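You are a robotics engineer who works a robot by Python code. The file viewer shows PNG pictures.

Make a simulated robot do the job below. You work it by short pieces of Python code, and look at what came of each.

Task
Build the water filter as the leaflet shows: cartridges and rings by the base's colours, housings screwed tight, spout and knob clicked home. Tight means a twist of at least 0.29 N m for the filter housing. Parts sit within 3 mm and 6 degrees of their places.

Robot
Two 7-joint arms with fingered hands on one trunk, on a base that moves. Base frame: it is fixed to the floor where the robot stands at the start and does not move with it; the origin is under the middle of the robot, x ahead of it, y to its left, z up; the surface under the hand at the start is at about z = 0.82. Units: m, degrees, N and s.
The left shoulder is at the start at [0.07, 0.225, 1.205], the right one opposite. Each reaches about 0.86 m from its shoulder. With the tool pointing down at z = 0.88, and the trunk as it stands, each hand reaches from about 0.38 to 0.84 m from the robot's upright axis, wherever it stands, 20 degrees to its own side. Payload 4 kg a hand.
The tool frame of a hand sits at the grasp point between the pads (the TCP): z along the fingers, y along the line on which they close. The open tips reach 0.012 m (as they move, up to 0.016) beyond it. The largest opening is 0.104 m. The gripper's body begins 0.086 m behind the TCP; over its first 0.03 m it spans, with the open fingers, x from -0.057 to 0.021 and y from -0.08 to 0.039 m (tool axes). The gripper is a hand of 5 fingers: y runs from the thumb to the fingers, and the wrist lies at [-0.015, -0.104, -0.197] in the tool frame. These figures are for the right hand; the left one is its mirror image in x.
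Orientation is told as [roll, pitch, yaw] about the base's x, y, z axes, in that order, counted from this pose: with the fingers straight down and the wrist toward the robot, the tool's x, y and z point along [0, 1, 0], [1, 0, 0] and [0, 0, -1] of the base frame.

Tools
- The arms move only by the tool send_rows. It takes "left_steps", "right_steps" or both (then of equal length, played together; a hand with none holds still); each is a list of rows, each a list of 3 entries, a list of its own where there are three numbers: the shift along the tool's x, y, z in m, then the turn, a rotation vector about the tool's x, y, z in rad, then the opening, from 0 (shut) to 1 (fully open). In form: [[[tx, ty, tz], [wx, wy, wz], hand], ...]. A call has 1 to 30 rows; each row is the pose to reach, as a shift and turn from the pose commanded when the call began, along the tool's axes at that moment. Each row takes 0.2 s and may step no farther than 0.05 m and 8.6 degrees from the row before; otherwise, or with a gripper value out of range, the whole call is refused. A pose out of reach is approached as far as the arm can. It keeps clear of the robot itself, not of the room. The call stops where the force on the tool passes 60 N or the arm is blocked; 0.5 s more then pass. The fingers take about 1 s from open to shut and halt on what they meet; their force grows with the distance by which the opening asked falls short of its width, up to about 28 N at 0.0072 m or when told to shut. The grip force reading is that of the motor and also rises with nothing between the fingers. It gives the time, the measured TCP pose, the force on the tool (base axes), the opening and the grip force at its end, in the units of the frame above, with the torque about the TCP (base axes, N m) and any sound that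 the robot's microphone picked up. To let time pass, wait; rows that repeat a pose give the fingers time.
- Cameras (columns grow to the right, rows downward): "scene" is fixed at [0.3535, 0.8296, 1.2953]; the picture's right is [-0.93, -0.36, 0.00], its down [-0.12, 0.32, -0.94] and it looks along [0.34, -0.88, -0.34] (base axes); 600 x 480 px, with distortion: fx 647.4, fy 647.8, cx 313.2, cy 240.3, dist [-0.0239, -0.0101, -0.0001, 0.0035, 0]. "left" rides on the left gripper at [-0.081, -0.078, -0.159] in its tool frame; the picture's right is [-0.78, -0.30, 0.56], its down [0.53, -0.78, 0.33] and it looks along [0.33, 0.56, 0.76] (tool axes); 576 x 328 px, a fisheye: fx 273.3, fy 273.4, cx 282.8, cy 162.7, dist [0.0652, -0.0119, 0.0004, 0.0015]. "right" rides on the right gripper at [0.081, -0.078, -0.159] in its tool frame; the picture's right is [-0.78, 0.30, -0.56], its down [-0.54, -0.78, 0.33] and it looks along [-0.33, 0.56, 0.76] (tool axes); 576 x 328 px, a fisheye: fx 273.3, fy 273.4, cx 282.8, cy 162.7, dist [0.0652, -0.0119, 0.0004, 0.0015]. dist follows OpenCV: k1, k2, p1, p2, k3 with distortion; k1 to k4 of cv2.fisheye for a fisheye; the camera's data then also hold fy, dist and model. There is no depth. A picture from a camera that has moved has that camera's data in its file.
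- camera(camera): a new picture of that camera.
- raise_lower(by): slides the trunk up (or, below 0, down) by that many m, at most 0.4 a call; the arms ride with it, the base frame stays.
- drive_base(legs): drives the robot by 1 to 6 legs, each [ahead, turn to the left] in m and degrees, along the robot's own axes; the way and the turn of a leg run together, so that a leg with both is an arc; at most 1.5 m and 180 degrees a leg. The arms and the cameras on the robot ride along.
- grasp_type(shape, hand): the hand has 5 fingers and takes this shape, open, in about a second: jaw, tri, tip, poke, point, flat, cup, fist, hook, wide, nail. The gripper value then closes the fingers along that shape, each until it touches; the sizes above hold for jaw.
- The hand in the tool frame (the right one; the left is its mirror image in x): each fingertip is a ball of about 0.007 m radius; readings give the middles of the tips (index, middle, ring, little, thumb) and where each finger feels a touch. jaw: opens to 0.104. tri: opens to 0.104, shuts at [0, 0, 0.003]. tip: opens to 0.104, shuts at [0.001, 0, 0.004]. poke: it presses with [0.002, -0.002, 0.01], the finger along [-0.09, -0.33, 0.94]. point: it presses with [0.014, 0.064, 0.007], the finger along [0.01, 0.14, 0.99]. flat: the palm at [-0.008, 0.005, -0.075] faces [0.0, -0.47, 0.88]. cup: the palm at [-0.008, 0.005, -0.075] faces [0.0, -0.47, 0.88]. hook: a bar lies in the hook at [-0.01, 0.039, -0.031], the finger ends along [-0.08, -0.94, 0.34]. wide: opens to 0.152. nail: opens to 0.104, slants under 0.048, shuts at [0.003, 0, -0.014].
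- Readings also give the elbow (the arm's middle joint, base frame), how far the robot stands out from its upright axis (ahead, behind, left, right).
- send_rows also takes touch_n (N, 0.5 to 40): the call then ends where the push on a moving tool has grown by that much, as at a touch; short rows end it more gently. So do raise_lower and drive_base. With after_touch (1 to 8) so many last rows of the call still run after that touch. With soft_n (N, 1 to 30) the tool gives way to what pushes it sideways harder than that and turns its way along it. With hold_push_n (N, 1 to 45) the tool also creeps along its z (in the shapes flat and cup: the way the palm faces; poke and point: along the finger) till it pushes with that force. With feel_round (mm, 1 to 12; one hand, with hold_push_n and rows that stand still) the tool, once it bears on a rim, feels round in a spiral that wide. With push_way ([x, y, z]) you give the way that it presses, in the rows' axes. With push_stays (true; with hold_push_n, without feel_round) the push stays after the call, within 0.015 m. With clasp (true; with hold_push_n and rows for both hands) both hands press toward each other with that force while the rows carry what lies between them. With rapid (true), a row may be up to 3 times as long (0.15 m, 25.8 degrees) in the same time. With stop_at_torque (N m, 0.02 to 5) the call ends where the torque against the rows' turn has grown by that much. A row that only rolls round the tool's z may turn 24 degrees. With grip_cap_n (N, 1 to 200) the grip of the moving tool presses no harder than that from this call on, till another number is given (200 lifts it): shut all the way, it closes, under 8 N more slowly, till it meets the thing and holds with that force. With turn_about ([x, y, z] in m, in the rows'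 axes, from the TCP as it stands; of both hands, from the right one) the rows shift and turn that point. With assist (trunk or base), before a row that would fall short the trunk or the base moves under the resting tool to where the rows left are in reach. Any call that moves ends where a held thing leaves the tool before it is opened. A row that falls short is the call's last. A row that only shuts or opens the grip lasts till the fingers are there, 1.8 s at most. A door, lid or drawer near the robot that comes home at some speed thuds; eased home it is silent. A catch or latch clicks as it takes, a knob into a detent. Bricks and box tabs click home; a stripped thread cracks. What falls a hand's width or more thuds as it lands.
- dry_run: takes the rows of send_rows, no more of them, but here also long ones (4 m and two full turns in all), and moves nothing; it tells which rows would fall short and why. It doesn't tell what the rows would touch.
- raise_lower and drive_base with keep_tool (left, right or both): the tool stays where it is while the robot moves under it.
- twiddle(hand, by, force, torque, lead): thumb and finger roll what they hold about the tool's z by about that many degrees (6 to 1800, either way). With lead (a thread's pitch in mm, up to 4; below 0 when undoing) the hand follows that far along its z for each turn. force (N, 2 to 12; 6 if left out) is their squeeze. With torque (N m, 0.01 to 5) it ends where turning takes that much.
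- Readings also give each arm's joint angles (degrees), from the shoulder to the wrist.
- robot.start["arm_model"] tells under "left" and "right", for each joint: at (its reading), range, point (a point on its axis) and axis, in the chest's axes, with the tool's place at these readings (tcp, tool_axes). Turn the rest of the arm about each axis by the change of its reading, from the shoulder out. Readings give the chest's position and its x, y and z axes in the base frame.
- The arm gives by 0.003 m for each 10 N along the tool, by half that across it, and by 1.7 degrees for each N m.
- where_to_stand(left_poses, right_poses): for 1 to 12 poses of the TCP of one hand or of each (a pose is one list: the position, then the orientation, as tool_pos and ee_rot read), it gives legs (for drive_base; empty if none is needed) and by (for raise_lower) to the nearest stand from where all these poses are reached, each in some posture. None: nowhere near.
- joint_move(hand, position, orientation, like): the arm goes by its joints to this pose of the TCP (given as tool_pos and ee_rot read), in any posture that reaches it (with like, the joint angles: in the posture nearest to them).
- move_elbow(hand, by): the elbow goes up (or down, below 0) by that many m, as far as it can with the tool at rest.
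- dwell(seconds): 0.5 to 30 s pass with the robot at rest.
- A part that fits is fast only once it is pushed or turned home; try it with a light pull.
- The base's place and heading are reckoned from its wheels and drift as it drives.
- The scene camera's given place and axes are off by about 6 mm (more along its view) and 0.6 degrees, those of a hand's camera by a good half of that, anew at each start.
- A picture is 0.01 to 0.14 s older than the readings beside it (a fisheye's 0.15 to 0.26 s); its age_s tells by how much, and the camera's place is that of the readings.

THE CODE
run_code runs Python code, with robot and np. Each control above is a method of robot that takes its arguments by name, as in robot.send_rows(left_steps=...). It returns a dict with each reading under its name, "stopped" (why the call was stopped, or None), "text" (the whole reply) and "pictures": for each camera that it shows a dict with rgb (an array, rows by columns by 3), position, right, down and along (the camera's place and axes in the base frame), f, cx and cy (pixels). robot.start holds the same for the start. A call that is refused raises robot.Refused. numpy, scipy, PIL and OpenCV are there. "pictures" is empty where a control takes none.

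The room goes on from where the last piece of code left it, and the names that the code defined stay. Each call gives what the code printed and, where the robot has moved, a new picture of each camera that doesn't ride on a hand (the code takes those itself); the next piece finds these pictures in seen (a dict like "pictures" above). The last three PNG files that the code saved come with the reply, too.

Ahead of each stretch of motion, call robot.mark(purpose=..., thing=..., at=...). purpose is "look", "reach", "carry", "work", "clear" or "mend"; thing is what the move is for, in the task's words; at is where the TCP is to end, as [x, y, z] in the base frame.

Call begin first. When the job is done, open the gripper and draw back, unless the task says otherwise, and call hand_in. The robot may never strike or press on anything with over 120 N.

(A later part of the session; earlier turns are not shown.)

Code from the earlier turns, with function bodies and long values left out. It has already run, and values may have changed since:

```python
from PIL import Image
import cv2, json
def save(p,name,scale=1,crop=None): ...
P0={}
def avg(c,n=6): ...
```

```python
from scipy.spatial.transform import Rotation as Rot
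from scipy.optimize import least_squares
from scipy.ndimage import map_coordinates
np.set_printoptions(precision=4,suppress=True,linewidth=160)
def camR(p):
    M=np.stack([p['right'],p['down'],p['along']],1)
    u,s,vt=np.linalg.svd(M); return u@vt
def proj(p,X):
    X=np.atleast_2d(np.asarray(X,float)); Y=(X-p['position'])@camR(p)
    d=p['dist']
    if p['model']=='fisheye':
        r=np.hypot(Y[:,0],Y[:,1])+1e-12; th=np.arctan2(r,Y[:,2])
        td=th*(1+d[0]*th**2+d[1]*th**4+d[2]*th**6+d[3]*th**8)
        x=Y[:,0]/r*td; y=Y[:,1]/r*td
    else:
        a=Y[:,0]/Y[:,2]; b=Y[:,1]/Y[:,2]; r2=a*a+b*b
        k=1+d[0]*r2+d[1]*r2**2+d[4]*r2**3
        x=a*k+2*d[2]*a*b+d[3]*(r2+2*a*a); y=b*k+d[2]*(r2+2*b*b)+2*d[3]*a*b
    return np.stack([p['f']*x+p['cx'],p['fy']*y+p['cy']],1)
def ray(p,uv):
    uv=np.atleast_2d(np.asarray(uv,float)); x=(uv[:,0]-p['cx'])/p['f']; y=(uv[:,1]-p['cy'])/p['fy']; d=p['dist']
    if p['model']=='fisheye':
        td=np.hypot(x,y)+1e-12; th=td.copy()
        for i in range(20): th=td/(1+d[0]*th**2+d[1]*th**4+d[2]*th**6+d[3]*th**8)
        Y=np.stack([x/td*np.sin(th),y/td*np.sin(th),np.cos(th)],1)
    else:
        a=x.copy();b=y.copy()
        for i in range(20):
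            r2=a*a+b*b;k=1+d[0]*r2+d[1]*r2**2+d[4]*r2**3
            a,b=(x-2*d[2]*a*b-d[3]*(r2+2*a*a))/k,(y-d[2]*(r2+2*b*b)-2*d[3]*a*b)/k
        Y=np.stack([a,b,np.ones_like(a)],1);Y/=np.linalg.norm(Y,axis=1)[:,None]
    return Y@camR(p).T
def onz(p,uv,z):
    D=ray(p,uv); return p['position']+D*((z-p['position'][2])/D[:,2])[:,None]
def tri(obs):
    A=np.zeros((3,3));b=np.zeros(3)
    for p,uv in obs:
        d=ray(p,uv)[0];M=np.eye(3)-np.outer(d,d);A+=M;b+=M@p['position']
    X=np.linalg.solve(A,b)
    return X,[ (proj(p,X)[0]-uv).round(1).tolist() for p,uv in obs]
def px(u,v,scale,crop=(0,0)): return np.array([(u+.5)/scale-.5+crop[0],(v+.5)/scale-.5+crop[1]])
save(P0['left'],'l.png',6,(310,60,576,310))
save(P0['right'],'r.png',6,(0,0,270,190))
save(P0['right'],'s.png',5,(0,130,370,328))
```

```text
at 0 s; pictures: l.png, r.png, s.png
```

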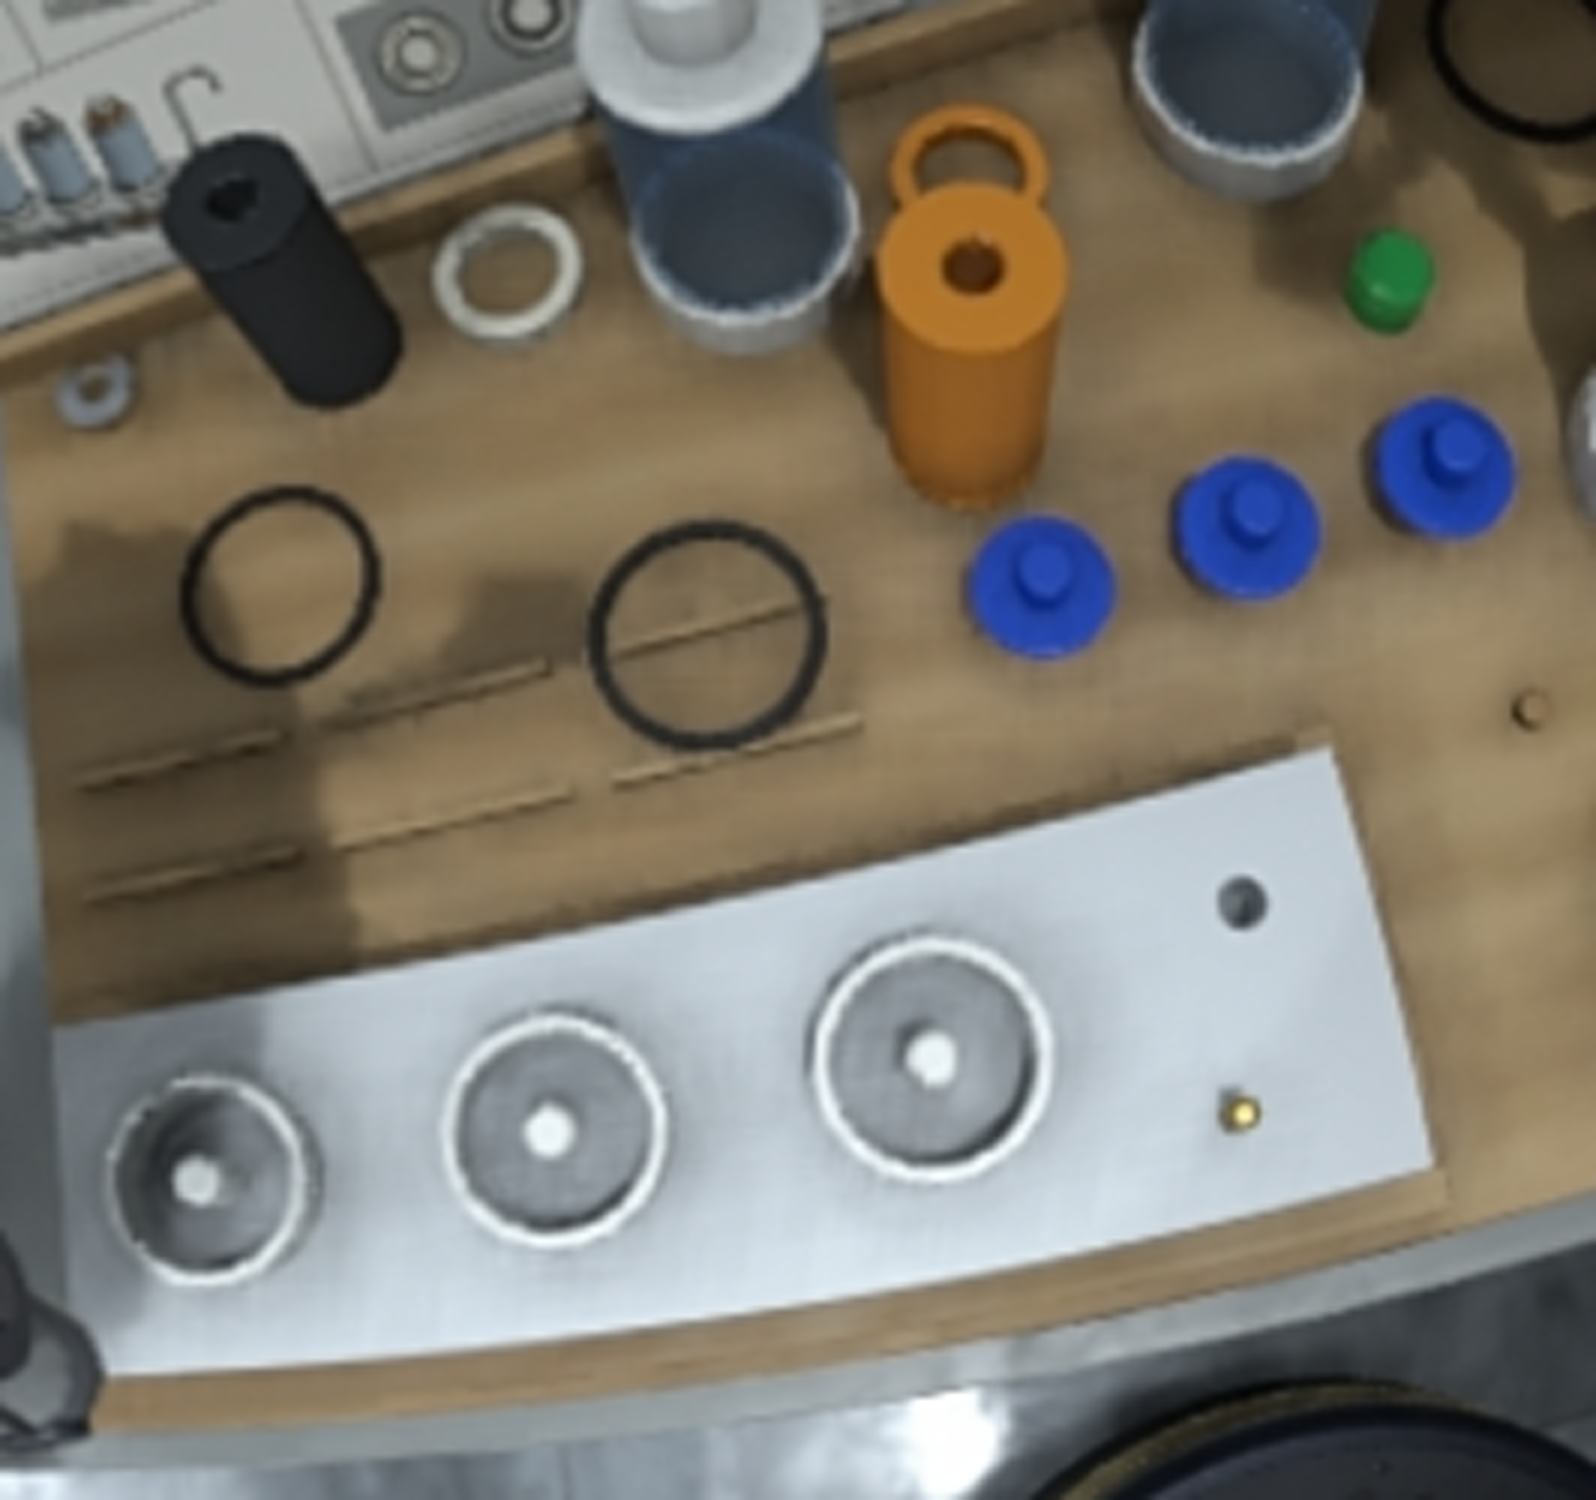

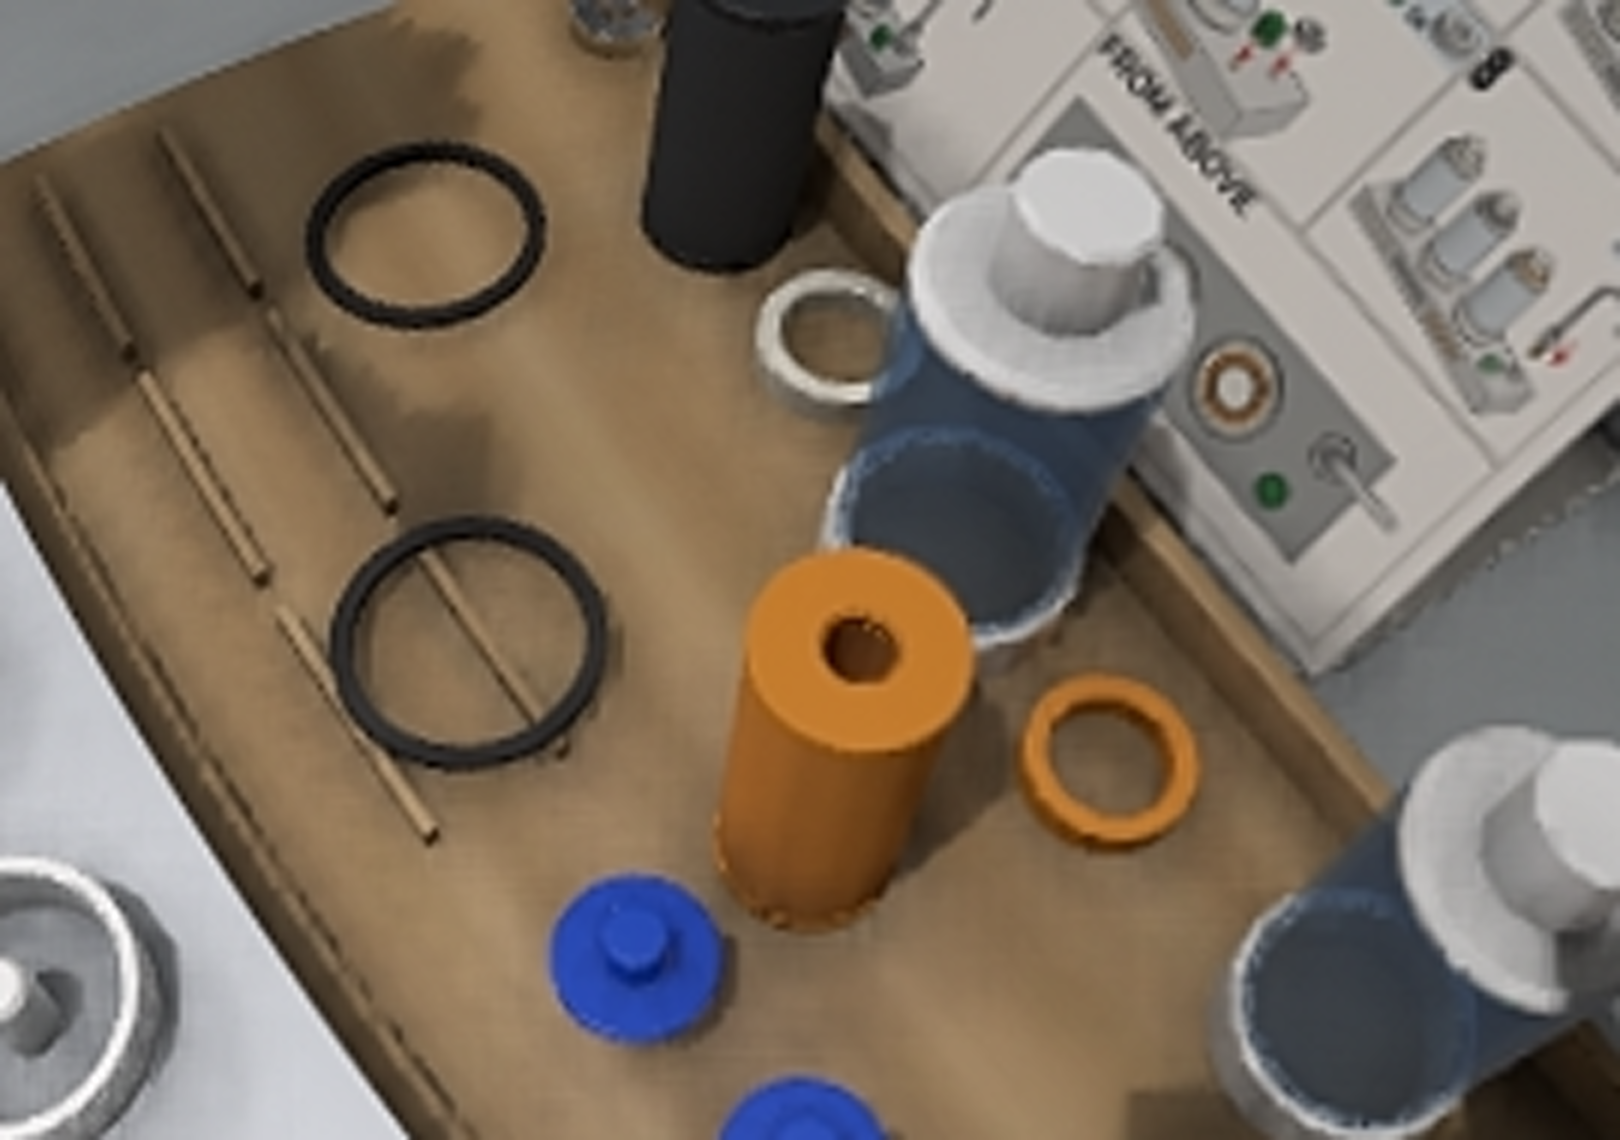

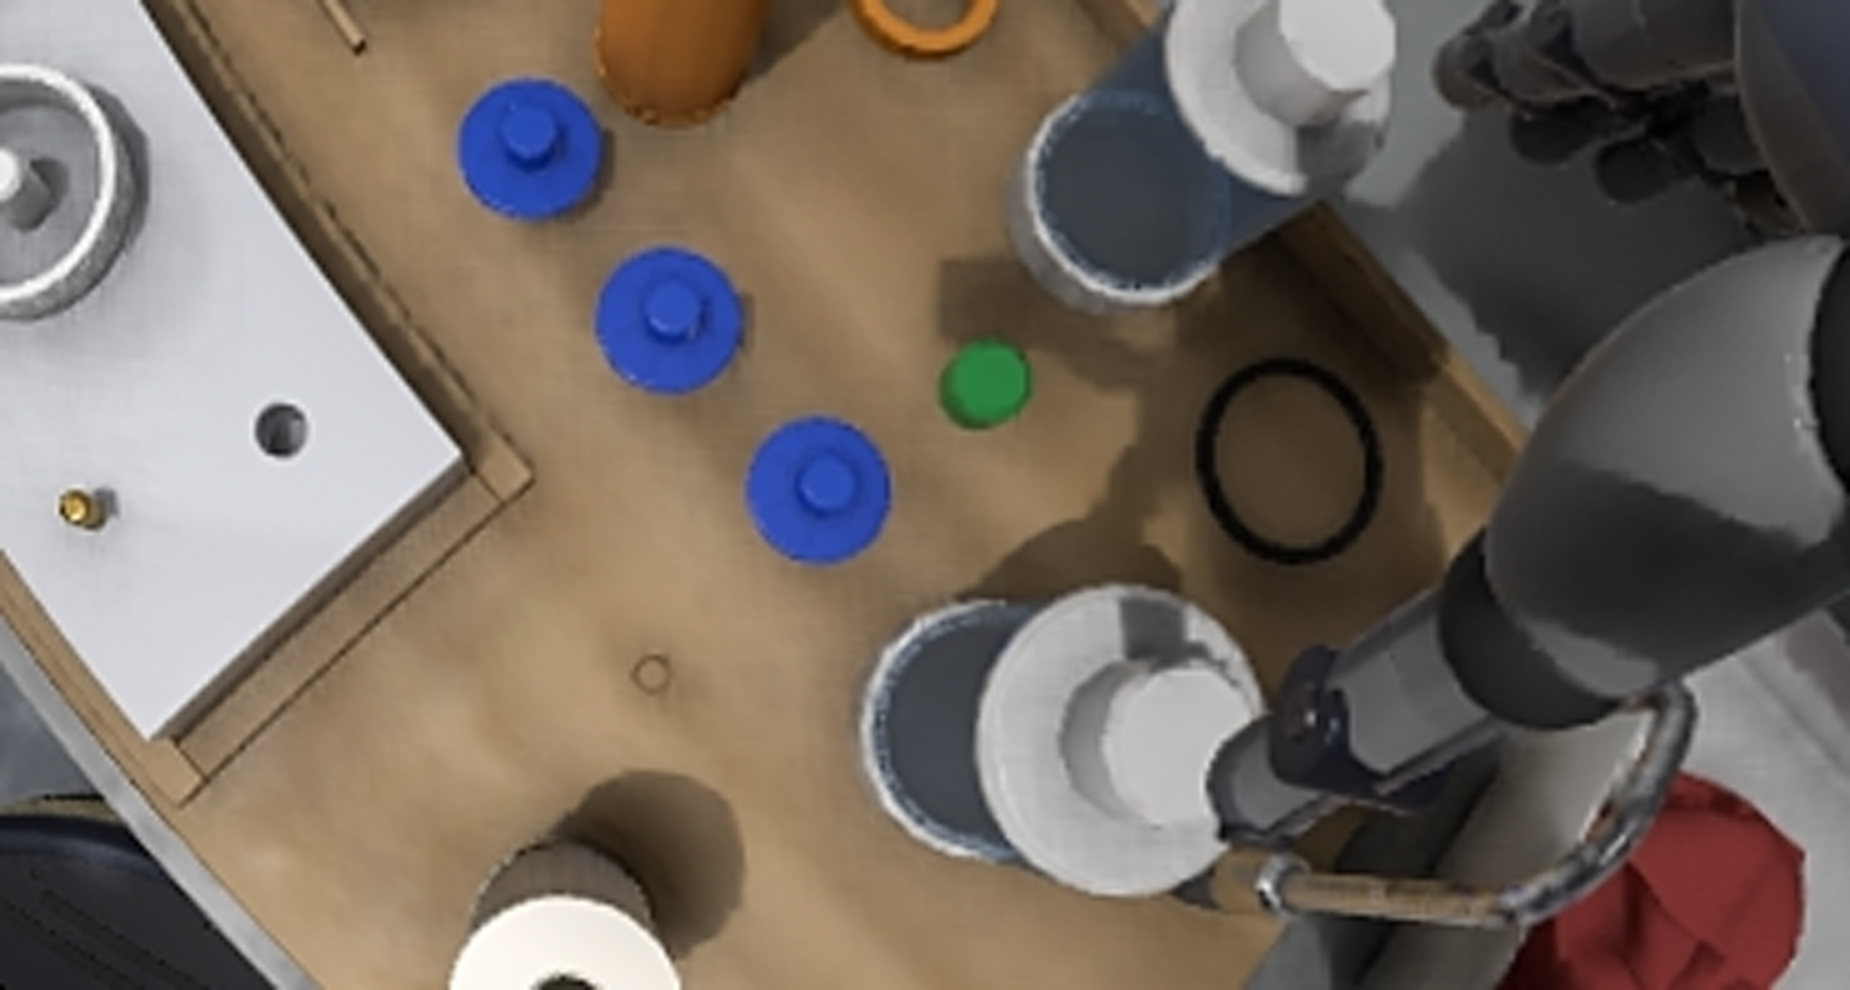

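```python
O={}
def add(cam,sc,cr,**k):
    for n,(u,v) in k.items(): O.setdefault(n,{})[cam]=px(u,v,sc,cr)
add('scene',6,(240,260),cFL=(72,755),cNL=(518,987),cFR=(1113,116),cNR=(1507,237),hole=(1156,196),stem=(1321,216),p1=(476,612),p2=(782,416),p3=(1043,251),oB=(461,343),cap1=(756,141),cap2=(897,65))
add('scene',6,(330,135),cap3=(485,743),green=(321,718),cartW=(1033,579),oC=(313,640),hC=(704,268),hB=(85,238),rK=(1195,795))
add('scene',6,(110,180),cartK=(519,440),cartO=(1348,316),hA=(984,105),rW=(739,696),oA=(665,991),collar=(208,918),rO=(1192,533))
add('left',6,(310,60),cFL=(52,1028),cFR=(1331,745),cNR=(1436,1164),hole=(1242,902),stem=(1242,1113),p1=(196,1182),p2=(549,1131),p3=(931,1057),oA=(281,586),oB=(707,635),cap1=(1043,567),cap2=(1257,507),cap3=(1458,444),green=(1392,263),cartO=(973,267),cartK=(233,199),rW=(507,270),collar=(94,390),rO=(969,167))
add('left',6,(225,0),hA=(1188,318))
add('right',6,(0,0),oA=(426,235),oB=(469,642),cartO=(860,650),rO=(1111,757),hA=(1087,205),cap1=(636,935))
add('right',5,(0,130),hole=(281,430),stem=(74,508),cFR=(462,455),cNR=(148,739),cap2=(674,308),cap3=(828,482),green=(990,378),oC=(1289,461),hB=(1336,35),hC=(1185,745))
X0={}
for n,o in O.items():
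    if len(o)>1:
        X,e=tri([(P0[c],uv) for c,uv in o.items()]);X0[n]=X;print(n,X,e)
def adj(p,d):
    q=dict(p);R=camR(p);R2=R@Rot.from_rotvec(d[3:6]).as_matrix()
    q['position']=p['position']+R@d[:3];q['right'],q['down'],q['along']=R2.T;return q
names=list(X0);cams=['scene','left','right']
sig=np.array([[.004,.004,.007,.007,.007,.007],[.002,.002,.004,.004,.004,.004],[.002,.002,.004,.004,.004,.004]])
def res(v):
    D=v[:18].reshape(3,6);X=v[18:].reshape(-1,3);Q={c:adj(P0[c],D[i]) for i,c in enumerate(cams)}
    r=[(D/sig).ravel()]
    for n,x in zip(names,X):
        for c,uv in O[n].items(): r.append((proj(Q[c],x)[0]-uv)/.35)
    Z=dict(zip(names,X))
    for a,b in [('cFL','cFR'),('cFR','cNR'),('hole','cFR'),('p1','p2'),('p2','p3'),('cap1','cap2'),('cap2','cap3'),('cartO','cartK'),('hA','hB'),('hB','hC'),('oA','oC'),('rW','rO')]: r.append([(Z[a][2]-Z[b][2])/.0005])
    return np.concatenate(r)
s=least_squares(res,np.r_[np.zeros(18),np.ravel([X0[n] for n in names])],loss='soft_l1')
DC={c:s.x[6*i:6*i+6] for i,c in enumerate(cams)};print(DC,s.cost)
X1=dict(zip(names,s.x[18:].reshape(-1,3)))
Q0={c:adj(P0[c],DC[c]) for c in cams}
for n in names: print(n,X1[n],[(proj(Q0[c],X1[n])[0]-uv).round(1).tolist() for c,uv in O[n].items()])
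```

```text
cFL [0.6475 0.2703 0.8936] [[-1.3, -0.6], [0.6, 0.7]]
cFR [ 0.5283 -0.0797  0.8985] [[-2.7, 1.4], [4.2, -0.5], [-2.8, -1.4]]
cNR [ 0.4283 -0.0468  0.8953] [[-4.5, 1.9], [4.5, 0.2], [-3.4, -0.1]]
hole [ 0.5092 -0.0379  0.897 ] [[-3.2, 1.5], [4.5, -0.3], [-3.0, -1.5]]
stem [ 0.4662 -0.0081  0.9111] [[-3.9, 2.0], [5.3, 0.1], [-3.5, -1.8]]
p1 [0.5792 0.2372 0.9207] [[-1.6, -0.5], [0.7, 0.9]]
p2 [0.5478 0.1462 0.923 ] [[-2.0, -0.5], [1.1, 1.3]]
p3 [0.5163 0.0571 0.926 ] [[-3.1, -0.4], [1.8, 2.2]]
oB [0.6573 0.0399 0.8668] [[-0.9, 1.3], [3.0, -0.3], [-1.2, -2.6]]
cap1 [ 0.6114 -0.0463  0.892 ] [[-1.8, 1.3], [4.0, -0.6], [-2.1, -2.5]]
cap2 [ 0.5907 -0.1053  0.8932] [[-2.1, 1.3], [4.0, -0.8], [-2.5, -2.0]]
cap3 [ 0.5705 -0.1631  0.8957] [[-2.4, 1.1], [4.0, -0.7], [-2.6, -1.3]]
green [ 0.6235 -0.191   0.8856] [[-1.6, 1.0], [3.7, -0.4], [-1.7, -2.2]]
oC [ 0.6521 -0.2965  0.8718] [[-0.0, -0.0], [-0.0, 0.0]]
hC [ 0.5298 -0.2344  1.0201] [[-1.4, -0.2], [-0.7, 2.3]]
hB [ 0.6968 -0.2066  1.0169] [[1.9, 1.5], [1.7, -3.1]]
cartK [0.8184 0.0913 0.9632] [[0.9, 0.7], [-0.6, -0.6]]
cartO [ 0.6659 -0.0609  0.9613] [[-0.3, 2.3], [3.8, -1.7], [-2.0, -3.8]]
hA [ 0.7578 -0.0432  1.011 ] [[0.7, 3.5], [2.9, -2.0], [-0.7, -4.8]]
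rW [0.7987 0.0292 0.8744] [[-0.2, -0.1], [0.1, 0.1]]
oA [0.7551 0.1471 0.8562] [[0.4, 1.5], [1.6, -0.1], [-0.0, -2.4]]
collar [0.8608 0.1722 0.8686] [[0.3, 0.2], [-0.2, -0.2]]
rO [ 0.7318 -0.1144  0.8725] [[-1.0, 0.9], [2.9, 0.2], [-0.5, -2.5]]
{'scene': array([ 0.0003,  0.0036, -0.0003, -0.0145, -0.0067,  0.0031]), 'left': array([ 0.0008, -0.0006, -0.0028, -0.0065,  0.0004,  0.0023]), 'right': array([-0.0003, -0.0009, -0.0019, -0.0036,  0.0023, -0.0001])} 19.621648370670695
cFL [0.6493 0.2769 0.8795] [[-0.2, -0.1], [0.1, 0.4]]
cFR [ 0.5296 -0.081   0.8796] [[0.2, 0.1], [-0.3, 0.0], [0.2, 0.0]]
cNR [ 0.4264 -0.0463  0.8794] [[0.1, -0.2], [-0.3, -0.0], [0.0, 0.1]]
hole [ 0.5096 -0.0374  0.8797] [[-0.0, 0.1], [-0.0, -0.1], [-0.0, 0.0]]
stem [ 0.4652 -0.0066  0.8956] [[0.1, 0.2], [0.6, -0.1], [-0.1, -0.4]]
p1 [0.5804 0.2429 0.9062] [[0.1, 0.1], [-0.0, -0.1]]
p2 [0.5491 0.149  0.9061] [[0.2, -0.1], [-0.2, -0.1]]
p3 [0.5174 0.0555 0.9061] [[-0.2, 0.0], [0.2, 0.2]]
oB [0.6616 0.0428 0.8499] [[0.0, 0.0], [0.0, 0.0], [0.0, -0.0]]
cap1 [ 0.6154 -0.0465  0.8733] [[-0.4, 0.1], [0.2, 0.0], [-0.1, 0.1]]
cap2 [ 0.5944 -0.1081  0.8732] [[-0.1, -0.1], [0.1, -0.2], [-0.2, 0.1]]
cap3 [ 0.5741 -0.1694  0.8733] [[-0.1, 0.0], [-0.1, -0.1], [-0.0, 0.2]]
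green [ 0.6297 -0.1994  0.8615] [[0.0, -0.0], [0.1, 0.4], [0.2, -0.2]]
oC [ 0.6634 -0.3107  0.8415] [[-0.1, 0.1], [0.0, 0.1]]
hC [ 0.5348 -0.245   0.9958] [[0.1, -0.1], [-0.0, -0.1]]
hB [ 0.7088 -0.2132  0.9959] [[0.4, 0.1], [0.1, -0.3]]
cartK [0.8286 0.0909 0.9446] [[0.1, 0.2], [-0.1, -0.1]]
cartO [ 0.6721 -0.0619  0.9444] [[0.1, 0.0], [-0.1, -0.5], [-0.2, 0.0]]
hA [ 0.7665 -0.0437  0.9962] [[-0.0, 0.3], [-0.0, -0.2], [-0.1, 0.1]]
rW [0.8092 0.0262 0.8513] [[-0.2, -0.1], [0.2, 0.2]]
oA [0.7608 0.1525 0.8414] [[0.2, 0.0], [-0.2, 0.1], [0.2, -0.1]]
collar [0.8696 0.1754 0.8504] [[-0.0, -0.0], [0.0, 0.0]]
rO [ 0.7404 -0.1175  0.8513] [[-0.6, -0.6], [0.0, 1.2], [0.0, 0.3]]
at 0 s; pictures: none, as the robot has not moved
```

```python
def circ(c,r,n=72,a0=0,a1=360):
    a=np.radians(np.linspace(a0,a1,n));return np.asarray(c,float)+np.stack([r*np.cos(a),r*np.sin(a),0*a],1)
def view(p,center,half,out=700,curves=(),pts=(),gamma=1.0):
    # virtual pinhole view looking at center, half = half width in m at that distance
    c=np.asarray(center,float);d=c-p['position'];L=np.linalg.norm(d);d/=L
    up=np.array([0,0,1.]) if abs(d[2])<.8 else np.array([1.,0,0])
    r=np.cross(d,up);r/=np.linalg.norm(r);dn=np.cross(d,r)
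    g=(np.arange(out)-(out-1)/2)/(out/2)*half
    G=c+g[None,:,None]*r+g[:,None,None]*dn
    uv=proj(p,G.reshape(-1,3)).reshape(out,out,2).astype(np.float32)
    im=cv2.remap(p['rgb'],uv[...,0],uv[...,1],cv2.INTER_CUBIC)
    if gamma!=1: im=(255*(im/255.)**gamma).astype(np.uint8)
    def vp(X):
        Y=np.atleast_2d(X)-p['position'];k=L/(Y@d);return np.stack([Y@r*k,Y@dn*k],1)/half*(out/2)+(out-1)/2
    for C in curves:
        for q in vp(C): cv2.circle(im,(int(round(q[0]*8)),int(round(q[1]*8))),8,(255,0,0),-1,cv2.LINE_AA,3)
    for X in pts:
        q=vp(X)[0];cv2.drawMarker(im,(int(round(q[0])),int(round(q[1]))),(0,255,0),cv2.MARKER_CROSS,12,1)
    def back(u,v): return proj(p,c+((u-(out-1)/2)*r+(v-(out-1)/2)*dn)/(out/2)*half)[0]
    view.back=back
    return im
def grid(ims,n,name):
    while len(ims)%n: ims=ims+[np.zeros_like(ims[0])]
    Image.fromarray(np.vstack([np.hstack(ims[i:i+n]) for i in range(0,len(ims),n)])).save(name)
def edges(p,C,w=2.0,thr=6,sign=0,cen=None):
    # strongest colour edge across the projected curve C
    uv=proj(p,C);t=np.gradient(uv,axis=0);t/=np.linalg.norm(t,axis=1)[:,None]+1e-9;n=np.stack([t[:,1],-t[:,0]],1)
    if cen is not None:
        n*=np.sign(np.sum(n*(uv-proj(p,cen)),1))[:,None]
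    s=np.arange(-w-.5,w+.51,.1);S=uv[:,None]+s[None,:,None]*n[:,None]
    if 'spl' not in p:
        from scipy.ndimage import spline_filter
        p['spl']=[spline_filter(p['rgb'][...,k].astype(float)) for k in range(3)]
    I=np.stack([map_coordinates(p['spl'][k],[S[...,1],S[...,0]],order=3,prefilter=False,mode='nearest') for k in range(3)],-1)
    G=I[:,10:]-I[:,:-10];g=np.linalg.norm(G,axis=2)
    if sign: g=g*(np.sign(G.sum(2))==sign)
    k=g.argmax(1);ok=(g.max(1)>thr)&(k>0)&(k<g.shape[1]-1)&(uv[:,0]>2)&(uv[:,1]>2)&(uv[:,0]<p['rgb'].shape[1]-3)&(uv[:,1]<p['rgb'].shape[0]-3)
    return uv+s[k+5][:,None]*n,n,ok
def rad_at(p,c,uv):
    return np.linalg.norm(onz(p,uv,c[2])[:,:2]-c[:2],axis=1)
ims=[]
c=X1['oB'];cv=[circ(c,.0345),circ(c,.029)]
ims+=[view(Q0[k],c,.05,520,cv) for k in cams]
c=X1['p3'].copy();c[2]=.9;b=c.copy();b[2]=.8795;cv=[circ(c,.0285),circ(c,.0245),circ(b,.0285)]
ims+=[view(Q0[k],c,.05,520,cv) for k in cams]
c=X1['cartO'].copy();b=c.copy();b[2]=.839;cv=[circ(c,.0235),circ(c,.008),circ(b,.0235)]
ims+=[view(Q0[k],(c+b)/2,.08,520,cv) for k in cams]
grid(ims,3,'a.png')
ims=[]
c=X1['hA'].copy();b=c.copy();b[2]=.839;e=c.copy();e[2]=.971;f=c.copy();f[2]=.859;cv=[circ(c,.017),circ(e,.033),circ(b,.035),circ(f,.035)]
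ims+=[view(Q0[k],(c+b)/2,.11,520,cv) for k in cams]
c=X1['cap1'].copy();b=c.copy();b[2]=.859;e=c.copy();e[2]=.839;cv=[circ(c,.007),circ(b,.02),circ(e,.011)]
ims+=[view(Q0[k],b,.04,520,cv) for k in cams]
c=X1['rW'].copy();b=c.copy();b[2]=.839;cv=[circ(c,.0245),circ(c,.018),circ(b,.0245)]
ims+=[view(Q0[k],c,.04,520,cv) for k in cams]
grid(ims,3,'b.png')
```

```text
at 0 s; pictures: a.png, b.png
```

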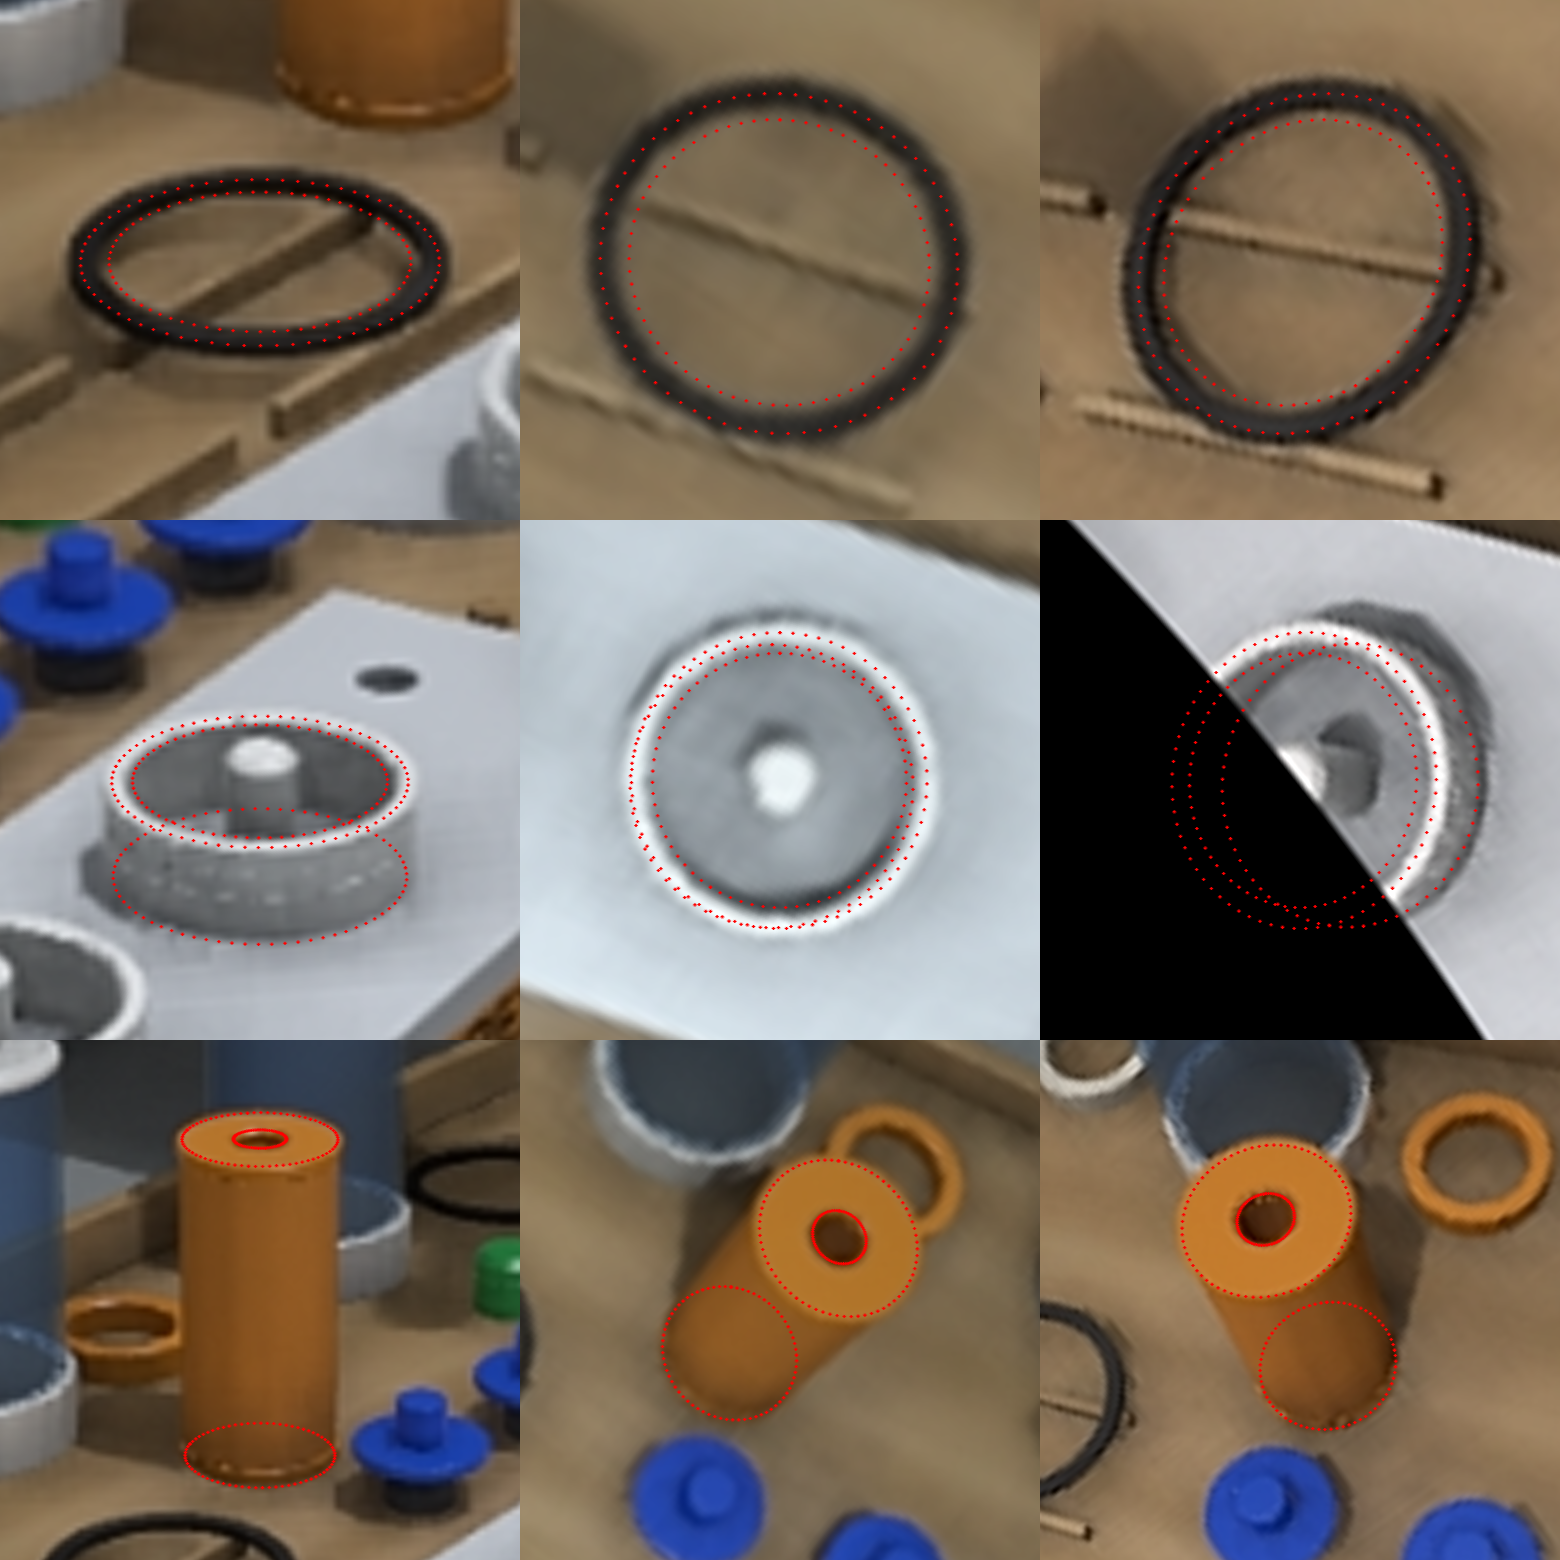

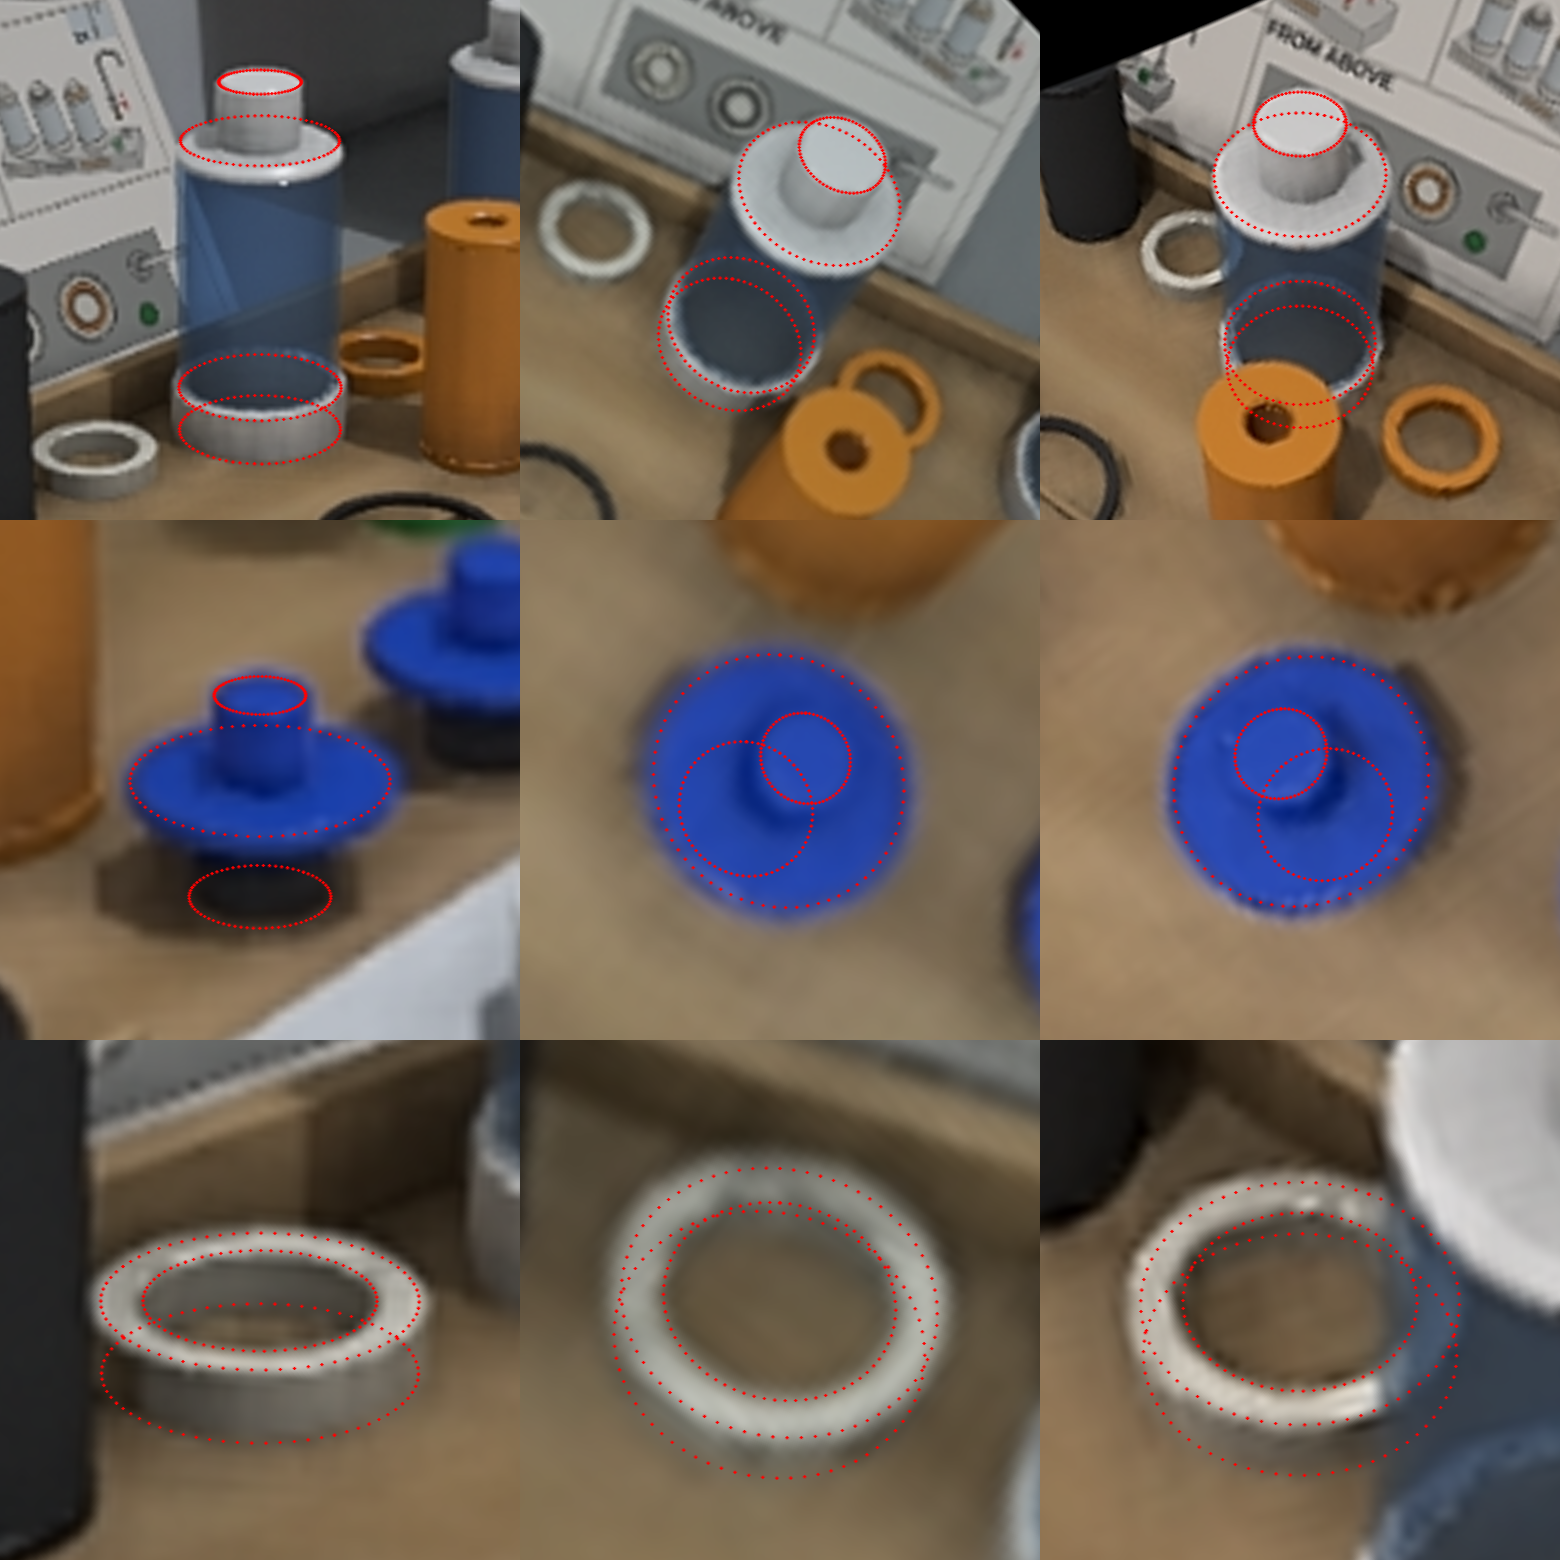

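```python
ZT=.839
X1['cartW']=onz(Q0['scene'],O['cartW']['scene'],.9445)[0];X1['rK']=onz(Q0['scene'],O['rK']['scene'],.8513)[0]
print(X1['cartW'],X1['rK'],onz(Q0['right'],px(565,1000,5,(0,130)),.9445))
# spout
print('spout stem top', tri([(Q0['scene'],px(782,215,6,(330,135))),(Q0['right'],px(1510,905,5,(0,130)))]))
print('spout apex', tri([(Q0['scene'],px(670,100,6,(330,135))),(Q0['right'],px(1640,800,5,(0,130)))]))
print('spout foot',onz(Q0['right'],px(1200,880,5,(0,130)),.85),onz(Q0['right'],px(1275,885,5,(0,130)),.9))
# table edge, robot base
for uv in [(700,760),(1000,752),(1400,665)]: print('table edge',onz(Q0['left'],px(*uv,2.5),.82))
for uv in [(1175,815),(1230,755),(1320,725),(1400,740)]: print('robot base',onz(Q0['left'],px(*uv,2.5),.3),onz(Q0['left'],px(*uv,2.5),.2))
R0=np.array([[0,1,0],[1,0,0],[0,0,-1.]]).T
def RR(yaw=0,roll=0,pitch=0): return Rot.from_euler('xyz',[roll,pitch,yaw],degrees=True).as_matrix()@R0
def W(L=None,R=None):
    k={}
    if L:k['left_poses']=L
    if R:k['right_poses']=R
    r=robot.where_to_stand(**k);print(r['text'] if isinstance(r,dict) else r)
for n,z in [('oA',.849),('collar',.85),('cartK',.93),('rW',.85),('hA',.98)]:
    print(n);W(L=[[*map(float,X1[n][:2]),z,0,0,0]])
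for n,z in [('oC',.849),('cartW',.93),('rK',.85),('hB',.98),('rO',.85),('stem',.9),('hole',1.05)]:
    print(n);W(R=[[*map(float,X1[n][:2]),z,0,0,0]])
```

```text
[ 0.43   -0.1591  0.9445] [ 0.3868 -0.2558  0.8513] [[ 0.4326 -0.1593  0.9445]]
spout stem top (array([ 0.5297, -0.3431,  0.9874]), [[-0.3, -0.0], [-0.1, 0.5]])
spout apex (array([ 0.5627, -0.3464,  1.0192]), [[1.8, 0.3], [0.6, -2.8]])
spout foot [[ 0.5184 -0.33    0.85  ]] [[ 0.522  -0.3284  0.9   ]]
table edge [[0.5592 0.4497 0.82  ]]
table edge [[0.474  0.2035 0.82  ]]
table edge [[ 0.3897 -0.0708  0.82  ]]
robot base [[0.269  0.1303 0.3   ]] [[0.2477 0.1342 0.2   ]]
robot base [[0.3081 0.0305 0.3   ]] [[0.2906 0.0249 0.2   ]]
robot base [[ 0.2808 -0.0948  0.3   ]] [[ 0.2606 -0.1124  0.2   ]]
robot base [[ 0.2022 -0.1834  0.3   ]] [[ 0.1744 -0.2095  0.2   ]]
oA
legs: [[0.15, 0.0]]
by: 0.0
collar
legs: [[0.225, 0.0]]
by: 0.0
cartK
legs: [[0.0, -26.6], [0.1677, 0.0], [0.0, 26.6]]
by: 0.0
rW
legs: [[0.0, -45.0], [0.2121, 0.0], [0.0, 45.0]]
by: 0.0
hA
legs: [[0.15, 0.0]]
by: 0.0
oC
legs: []
by: -0.1
cartW
legs: []
by: 0.0
rK
legs: []
by: 0.0
hB
legs: [[0.075, 0.0]]
by: 0.0
rO
legs: [[0.075, 0.0]]
by: -0.1
stem
legs: []
by: 0.0
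hole
legs: []
by: 0.0
at 0 s; pictures: scene
```

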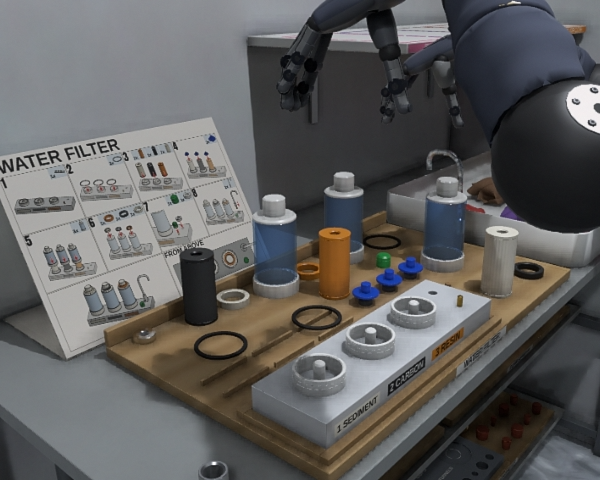

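```python
AM=robot.start['arm_model']
def fk(h,q,pts=False):
    m=AM[h];R=np.eye(3);t=np.zeros(3);P=[];A=[]
    for i in range(7):
        p=np.array(m['point'][i]);a=np.array(m['axis'][i]);a=a/np.linalg.norm(a)
        P.append(R@p+t);A.append(R@a)
        th=np.radians(q[i]-m['at'][i]);K=np.array([[0,-a[2],a[1]],[a[2],0,-a[0]],[-a[1],a[0],0]])
        Ri=np.eye(3)+np.sin(th)*K+(1-np.cos(th))*K@K
        t=t+R@(p-Ri@p);R=R@Ri
    T=R@np.array(m['tcp'])+t;Rt=R@np.array(m['tool_axes']).T
    return (T,Rt,np.array(P),np.array(A)) if pts else (T,Rt)
def ik(h,T,R,q0,chest=np.array([0,0,1.2043]),it=80,mg=3):
    lim=np.array(AM[h]['range']);q=np.array(q0,float);T=np.asarray(T)-chest
    for k in range(it):
        t,r,P,A=fk(h,q,True)
        e=np.r_[T-t,.2*Rot.from_matrix(R@r.T).as_rotvec()]
        if np.linalg.norm(e)<2e-4: break
        J=np.vstack([np.cross(A,t-P).T,.2*A.T])
        n=np.linalg.norm(e);ee=e*min(1,.06/n)
        for _ in range(2):
            dq=np.degrees(J.T@np.linalg.solve(J@J.T+2e-4*np.eye(6),ee))
            bad=((q+dq<lim[:,0]+mg)|(q+dq>lim[:,1]-mg))
            if not bad.any(): break
            J=J*(~bad)
        q=np.clip(q+dq,lim[:,0]+mg,lim[:,1]-mg)
    return q,np.linalg.norm(e),P+chest
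for h in ['left','right']:
    q=np.array(AM[h]['at']);q[3]=2;T,R,P,A=fk(h,q,True);print(h,np.linalg.norm(P[5]-P[1]))
    for e in [10,20,30,40]:
        q[3]=e;T,R,P,A=fk(h,q,True);print(e,np.linalg.norm(P[5]-P[1]))
for d,tz in [(0,0),(.08,-.08),(.1,-.08)]:
  print('drive',d,tz)
  for h,n,z in [('left','oA',.849),('left','collar',.85),('left','cartK',.93),('left','rW',.85),('left','hA',.98),('right','hA',.98),('right','oC',.849),('right','cartW',.93),('right','rK',.85),('right','hB',.98),('right','rO',.85),('right','stem',.9),('right','hole',1.05),('right','p1',1.),('right','p3',1.15),('left','p3',1.15),('left','p1',1.15)]:
    ok=[]
    for yaw in range(-120,121,15):
        q,e,P=ik(h,[*X1[n][:2],z],RR(yaw),AM[h]['at'],np.array([d,0,1.2043+tz]))
        if e<1e-3: ok.append(yaw)
    print(h,n,ok)
```

```text
left 0.6405431360219893
10 0.6409927855799014
20 0.6371687981166536
30 0.6285004012654375
40 0.6150537704561327
right 0.6406494410626137
10 0.6410964869481156
20 0.6372685005768055
30 0.6285953058524544
40 0.6151431131080147
drive 0 0
left oA [-30, -15, 0, 15, 30, 45]
left collar []
left cartK []
left rW []
left hA [-15]
right hA [-30, -15, 0, 15]
right oC [-105, -90, -75, -60, -45, -30, -15, 0, 15]
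right cartW [-120, -105, -90, -75, -60, -45, -30, -15, 0, 15, 30, 45]
right rK [-120, -105, -90, -75, -60, -45, -30, 0, 15, 30, 45]
right hB [-90, -75, -60, -45, -30, -15, 0, 15]
right rO [-45, -30, -15, 0, 15]
right stem [-120, -105, -90, -75, -60, -45, -30, -15, 0, 15, 30, 45, 60]
right hole [-120, -105, -90, -75, -60, -45, -30, -15, 0, 15, 30, 45]
right p1 [30, 45]
right p3 [-75, -60, -45, -30, -15, 0, 15, 30, 45, 60]
left p3 [-120, -105, -90, -75, -60, -45, -30, -15, 0, 15, 30, 45, 60, 75, 90, 105, 120]
left p1 [-120, -105, -90, -75, -60, -45, -30, -15, 0, 15, 30, 45, 60, 75, 90, 105, 120]
drive 0.08 -0.08
left oA [-90, -75, -60, -45, -30, -15, 0, 15, 30, 45, 60, 75, 90]
left collar [-30, -15, 0, 15, 30]
left cartK [-60, -45, -30, -15, 0, 15, 30, 45]
left rW [-60, -45, -30, -15, 0, 15, 30, 45]
left hA [-75, -60, -45, -30, -15, 0, 15, 30, 45]
right hA [-75, -60, -45, -30, -15, 0, 15, 30]
right oC [-120, -105, -90, -75, -60, -45, -30, -15, 0, 15]
right cartW [-120, -105, -90, -75, -60]
right rK [-120, -105, 75]
right hB [-120, -105, -90, -75, -60, -45, -30, -15, 0, 15, 30]
right rO [-90, -75, -60, -45, -30, -15, 0, 15, 30]
right stem [-120, -105, -90, -75, -60, -45, -30, -15, 0, 15, 30, 45, 60, 75]
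right hole [-120, -105, -90, -75, -60, -45, -30, -15, 0, 15, 30, 45, 60]
right p1 [15, 30, 45, 60]
right p3 [-75, -60, -45, -30, -15, 0, 15, 30, 45, 60]
left p3 [-120, -105, -90, -75, -60, -45, -30, -15, 0, 15, 30, 45, 60, 75, 90, 105, 120]
left p1 [-120, -105, -90, -75, -60, -45, -30, -15, 0, 15, 30, 45, 60, 75, 90, 105]
drive 0.1 -0.08
left oA [-105, -90, -75, -60, -45, -30, -15, 0, 15, 30, 45, 60, 75, 90, 105]
left collar [-45, -30, -15, 0, 15, 30, 45]
left cartK [-60, -45, -30, -15, 0, 15, 30, 45, 60]
left rW [-75, -60, -45, -30, -15, 0, 15, 30, 45]
left hA [-90, -75, -60, -45, -30, -15, 0, 15, 30, 45]
right hA [-75, -60, -45, -30, -15, 0, 15, 30]
right oC [-120, -105, -90, -75, -60, -45, -30, -15, 0, 15]
right cartW [-120, -105, -90, -75]
right rK [-120, -105, 90]
right hB [-120, -105, -90, -75, -60, -45, -30, -15, 0, 15, 30]
right rO [-105, -90, -75, -60, -45, -30, -15, 0, 15, 30]
right stem [-120, -105, -90, -75, -60, -45, -30, -15, 0, 15, 30, 45, 60, 75]
right hole [-120, -105, -90, -75, -60, -45, -30, -15, 0, 15, 30, 45, 60]
right p1 [15, 30, 45, 60]
right p3 [-90, -75, -60, -45, -30, -15, 0, 15, 30, 45, 60, 75]
left p3 [-120, -105, -90, -75, -60, -45, -30, -15, 0, 15, 30, 45, 60, 75, 90, 105, 120]
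left p1 [-120, -105, -90, -75, -60, -45, -30, -15, 0, 15, 30, 45, 60, 75, 90, 105, 120]
at 0 s; pictures: none, as the robot has not moved
```

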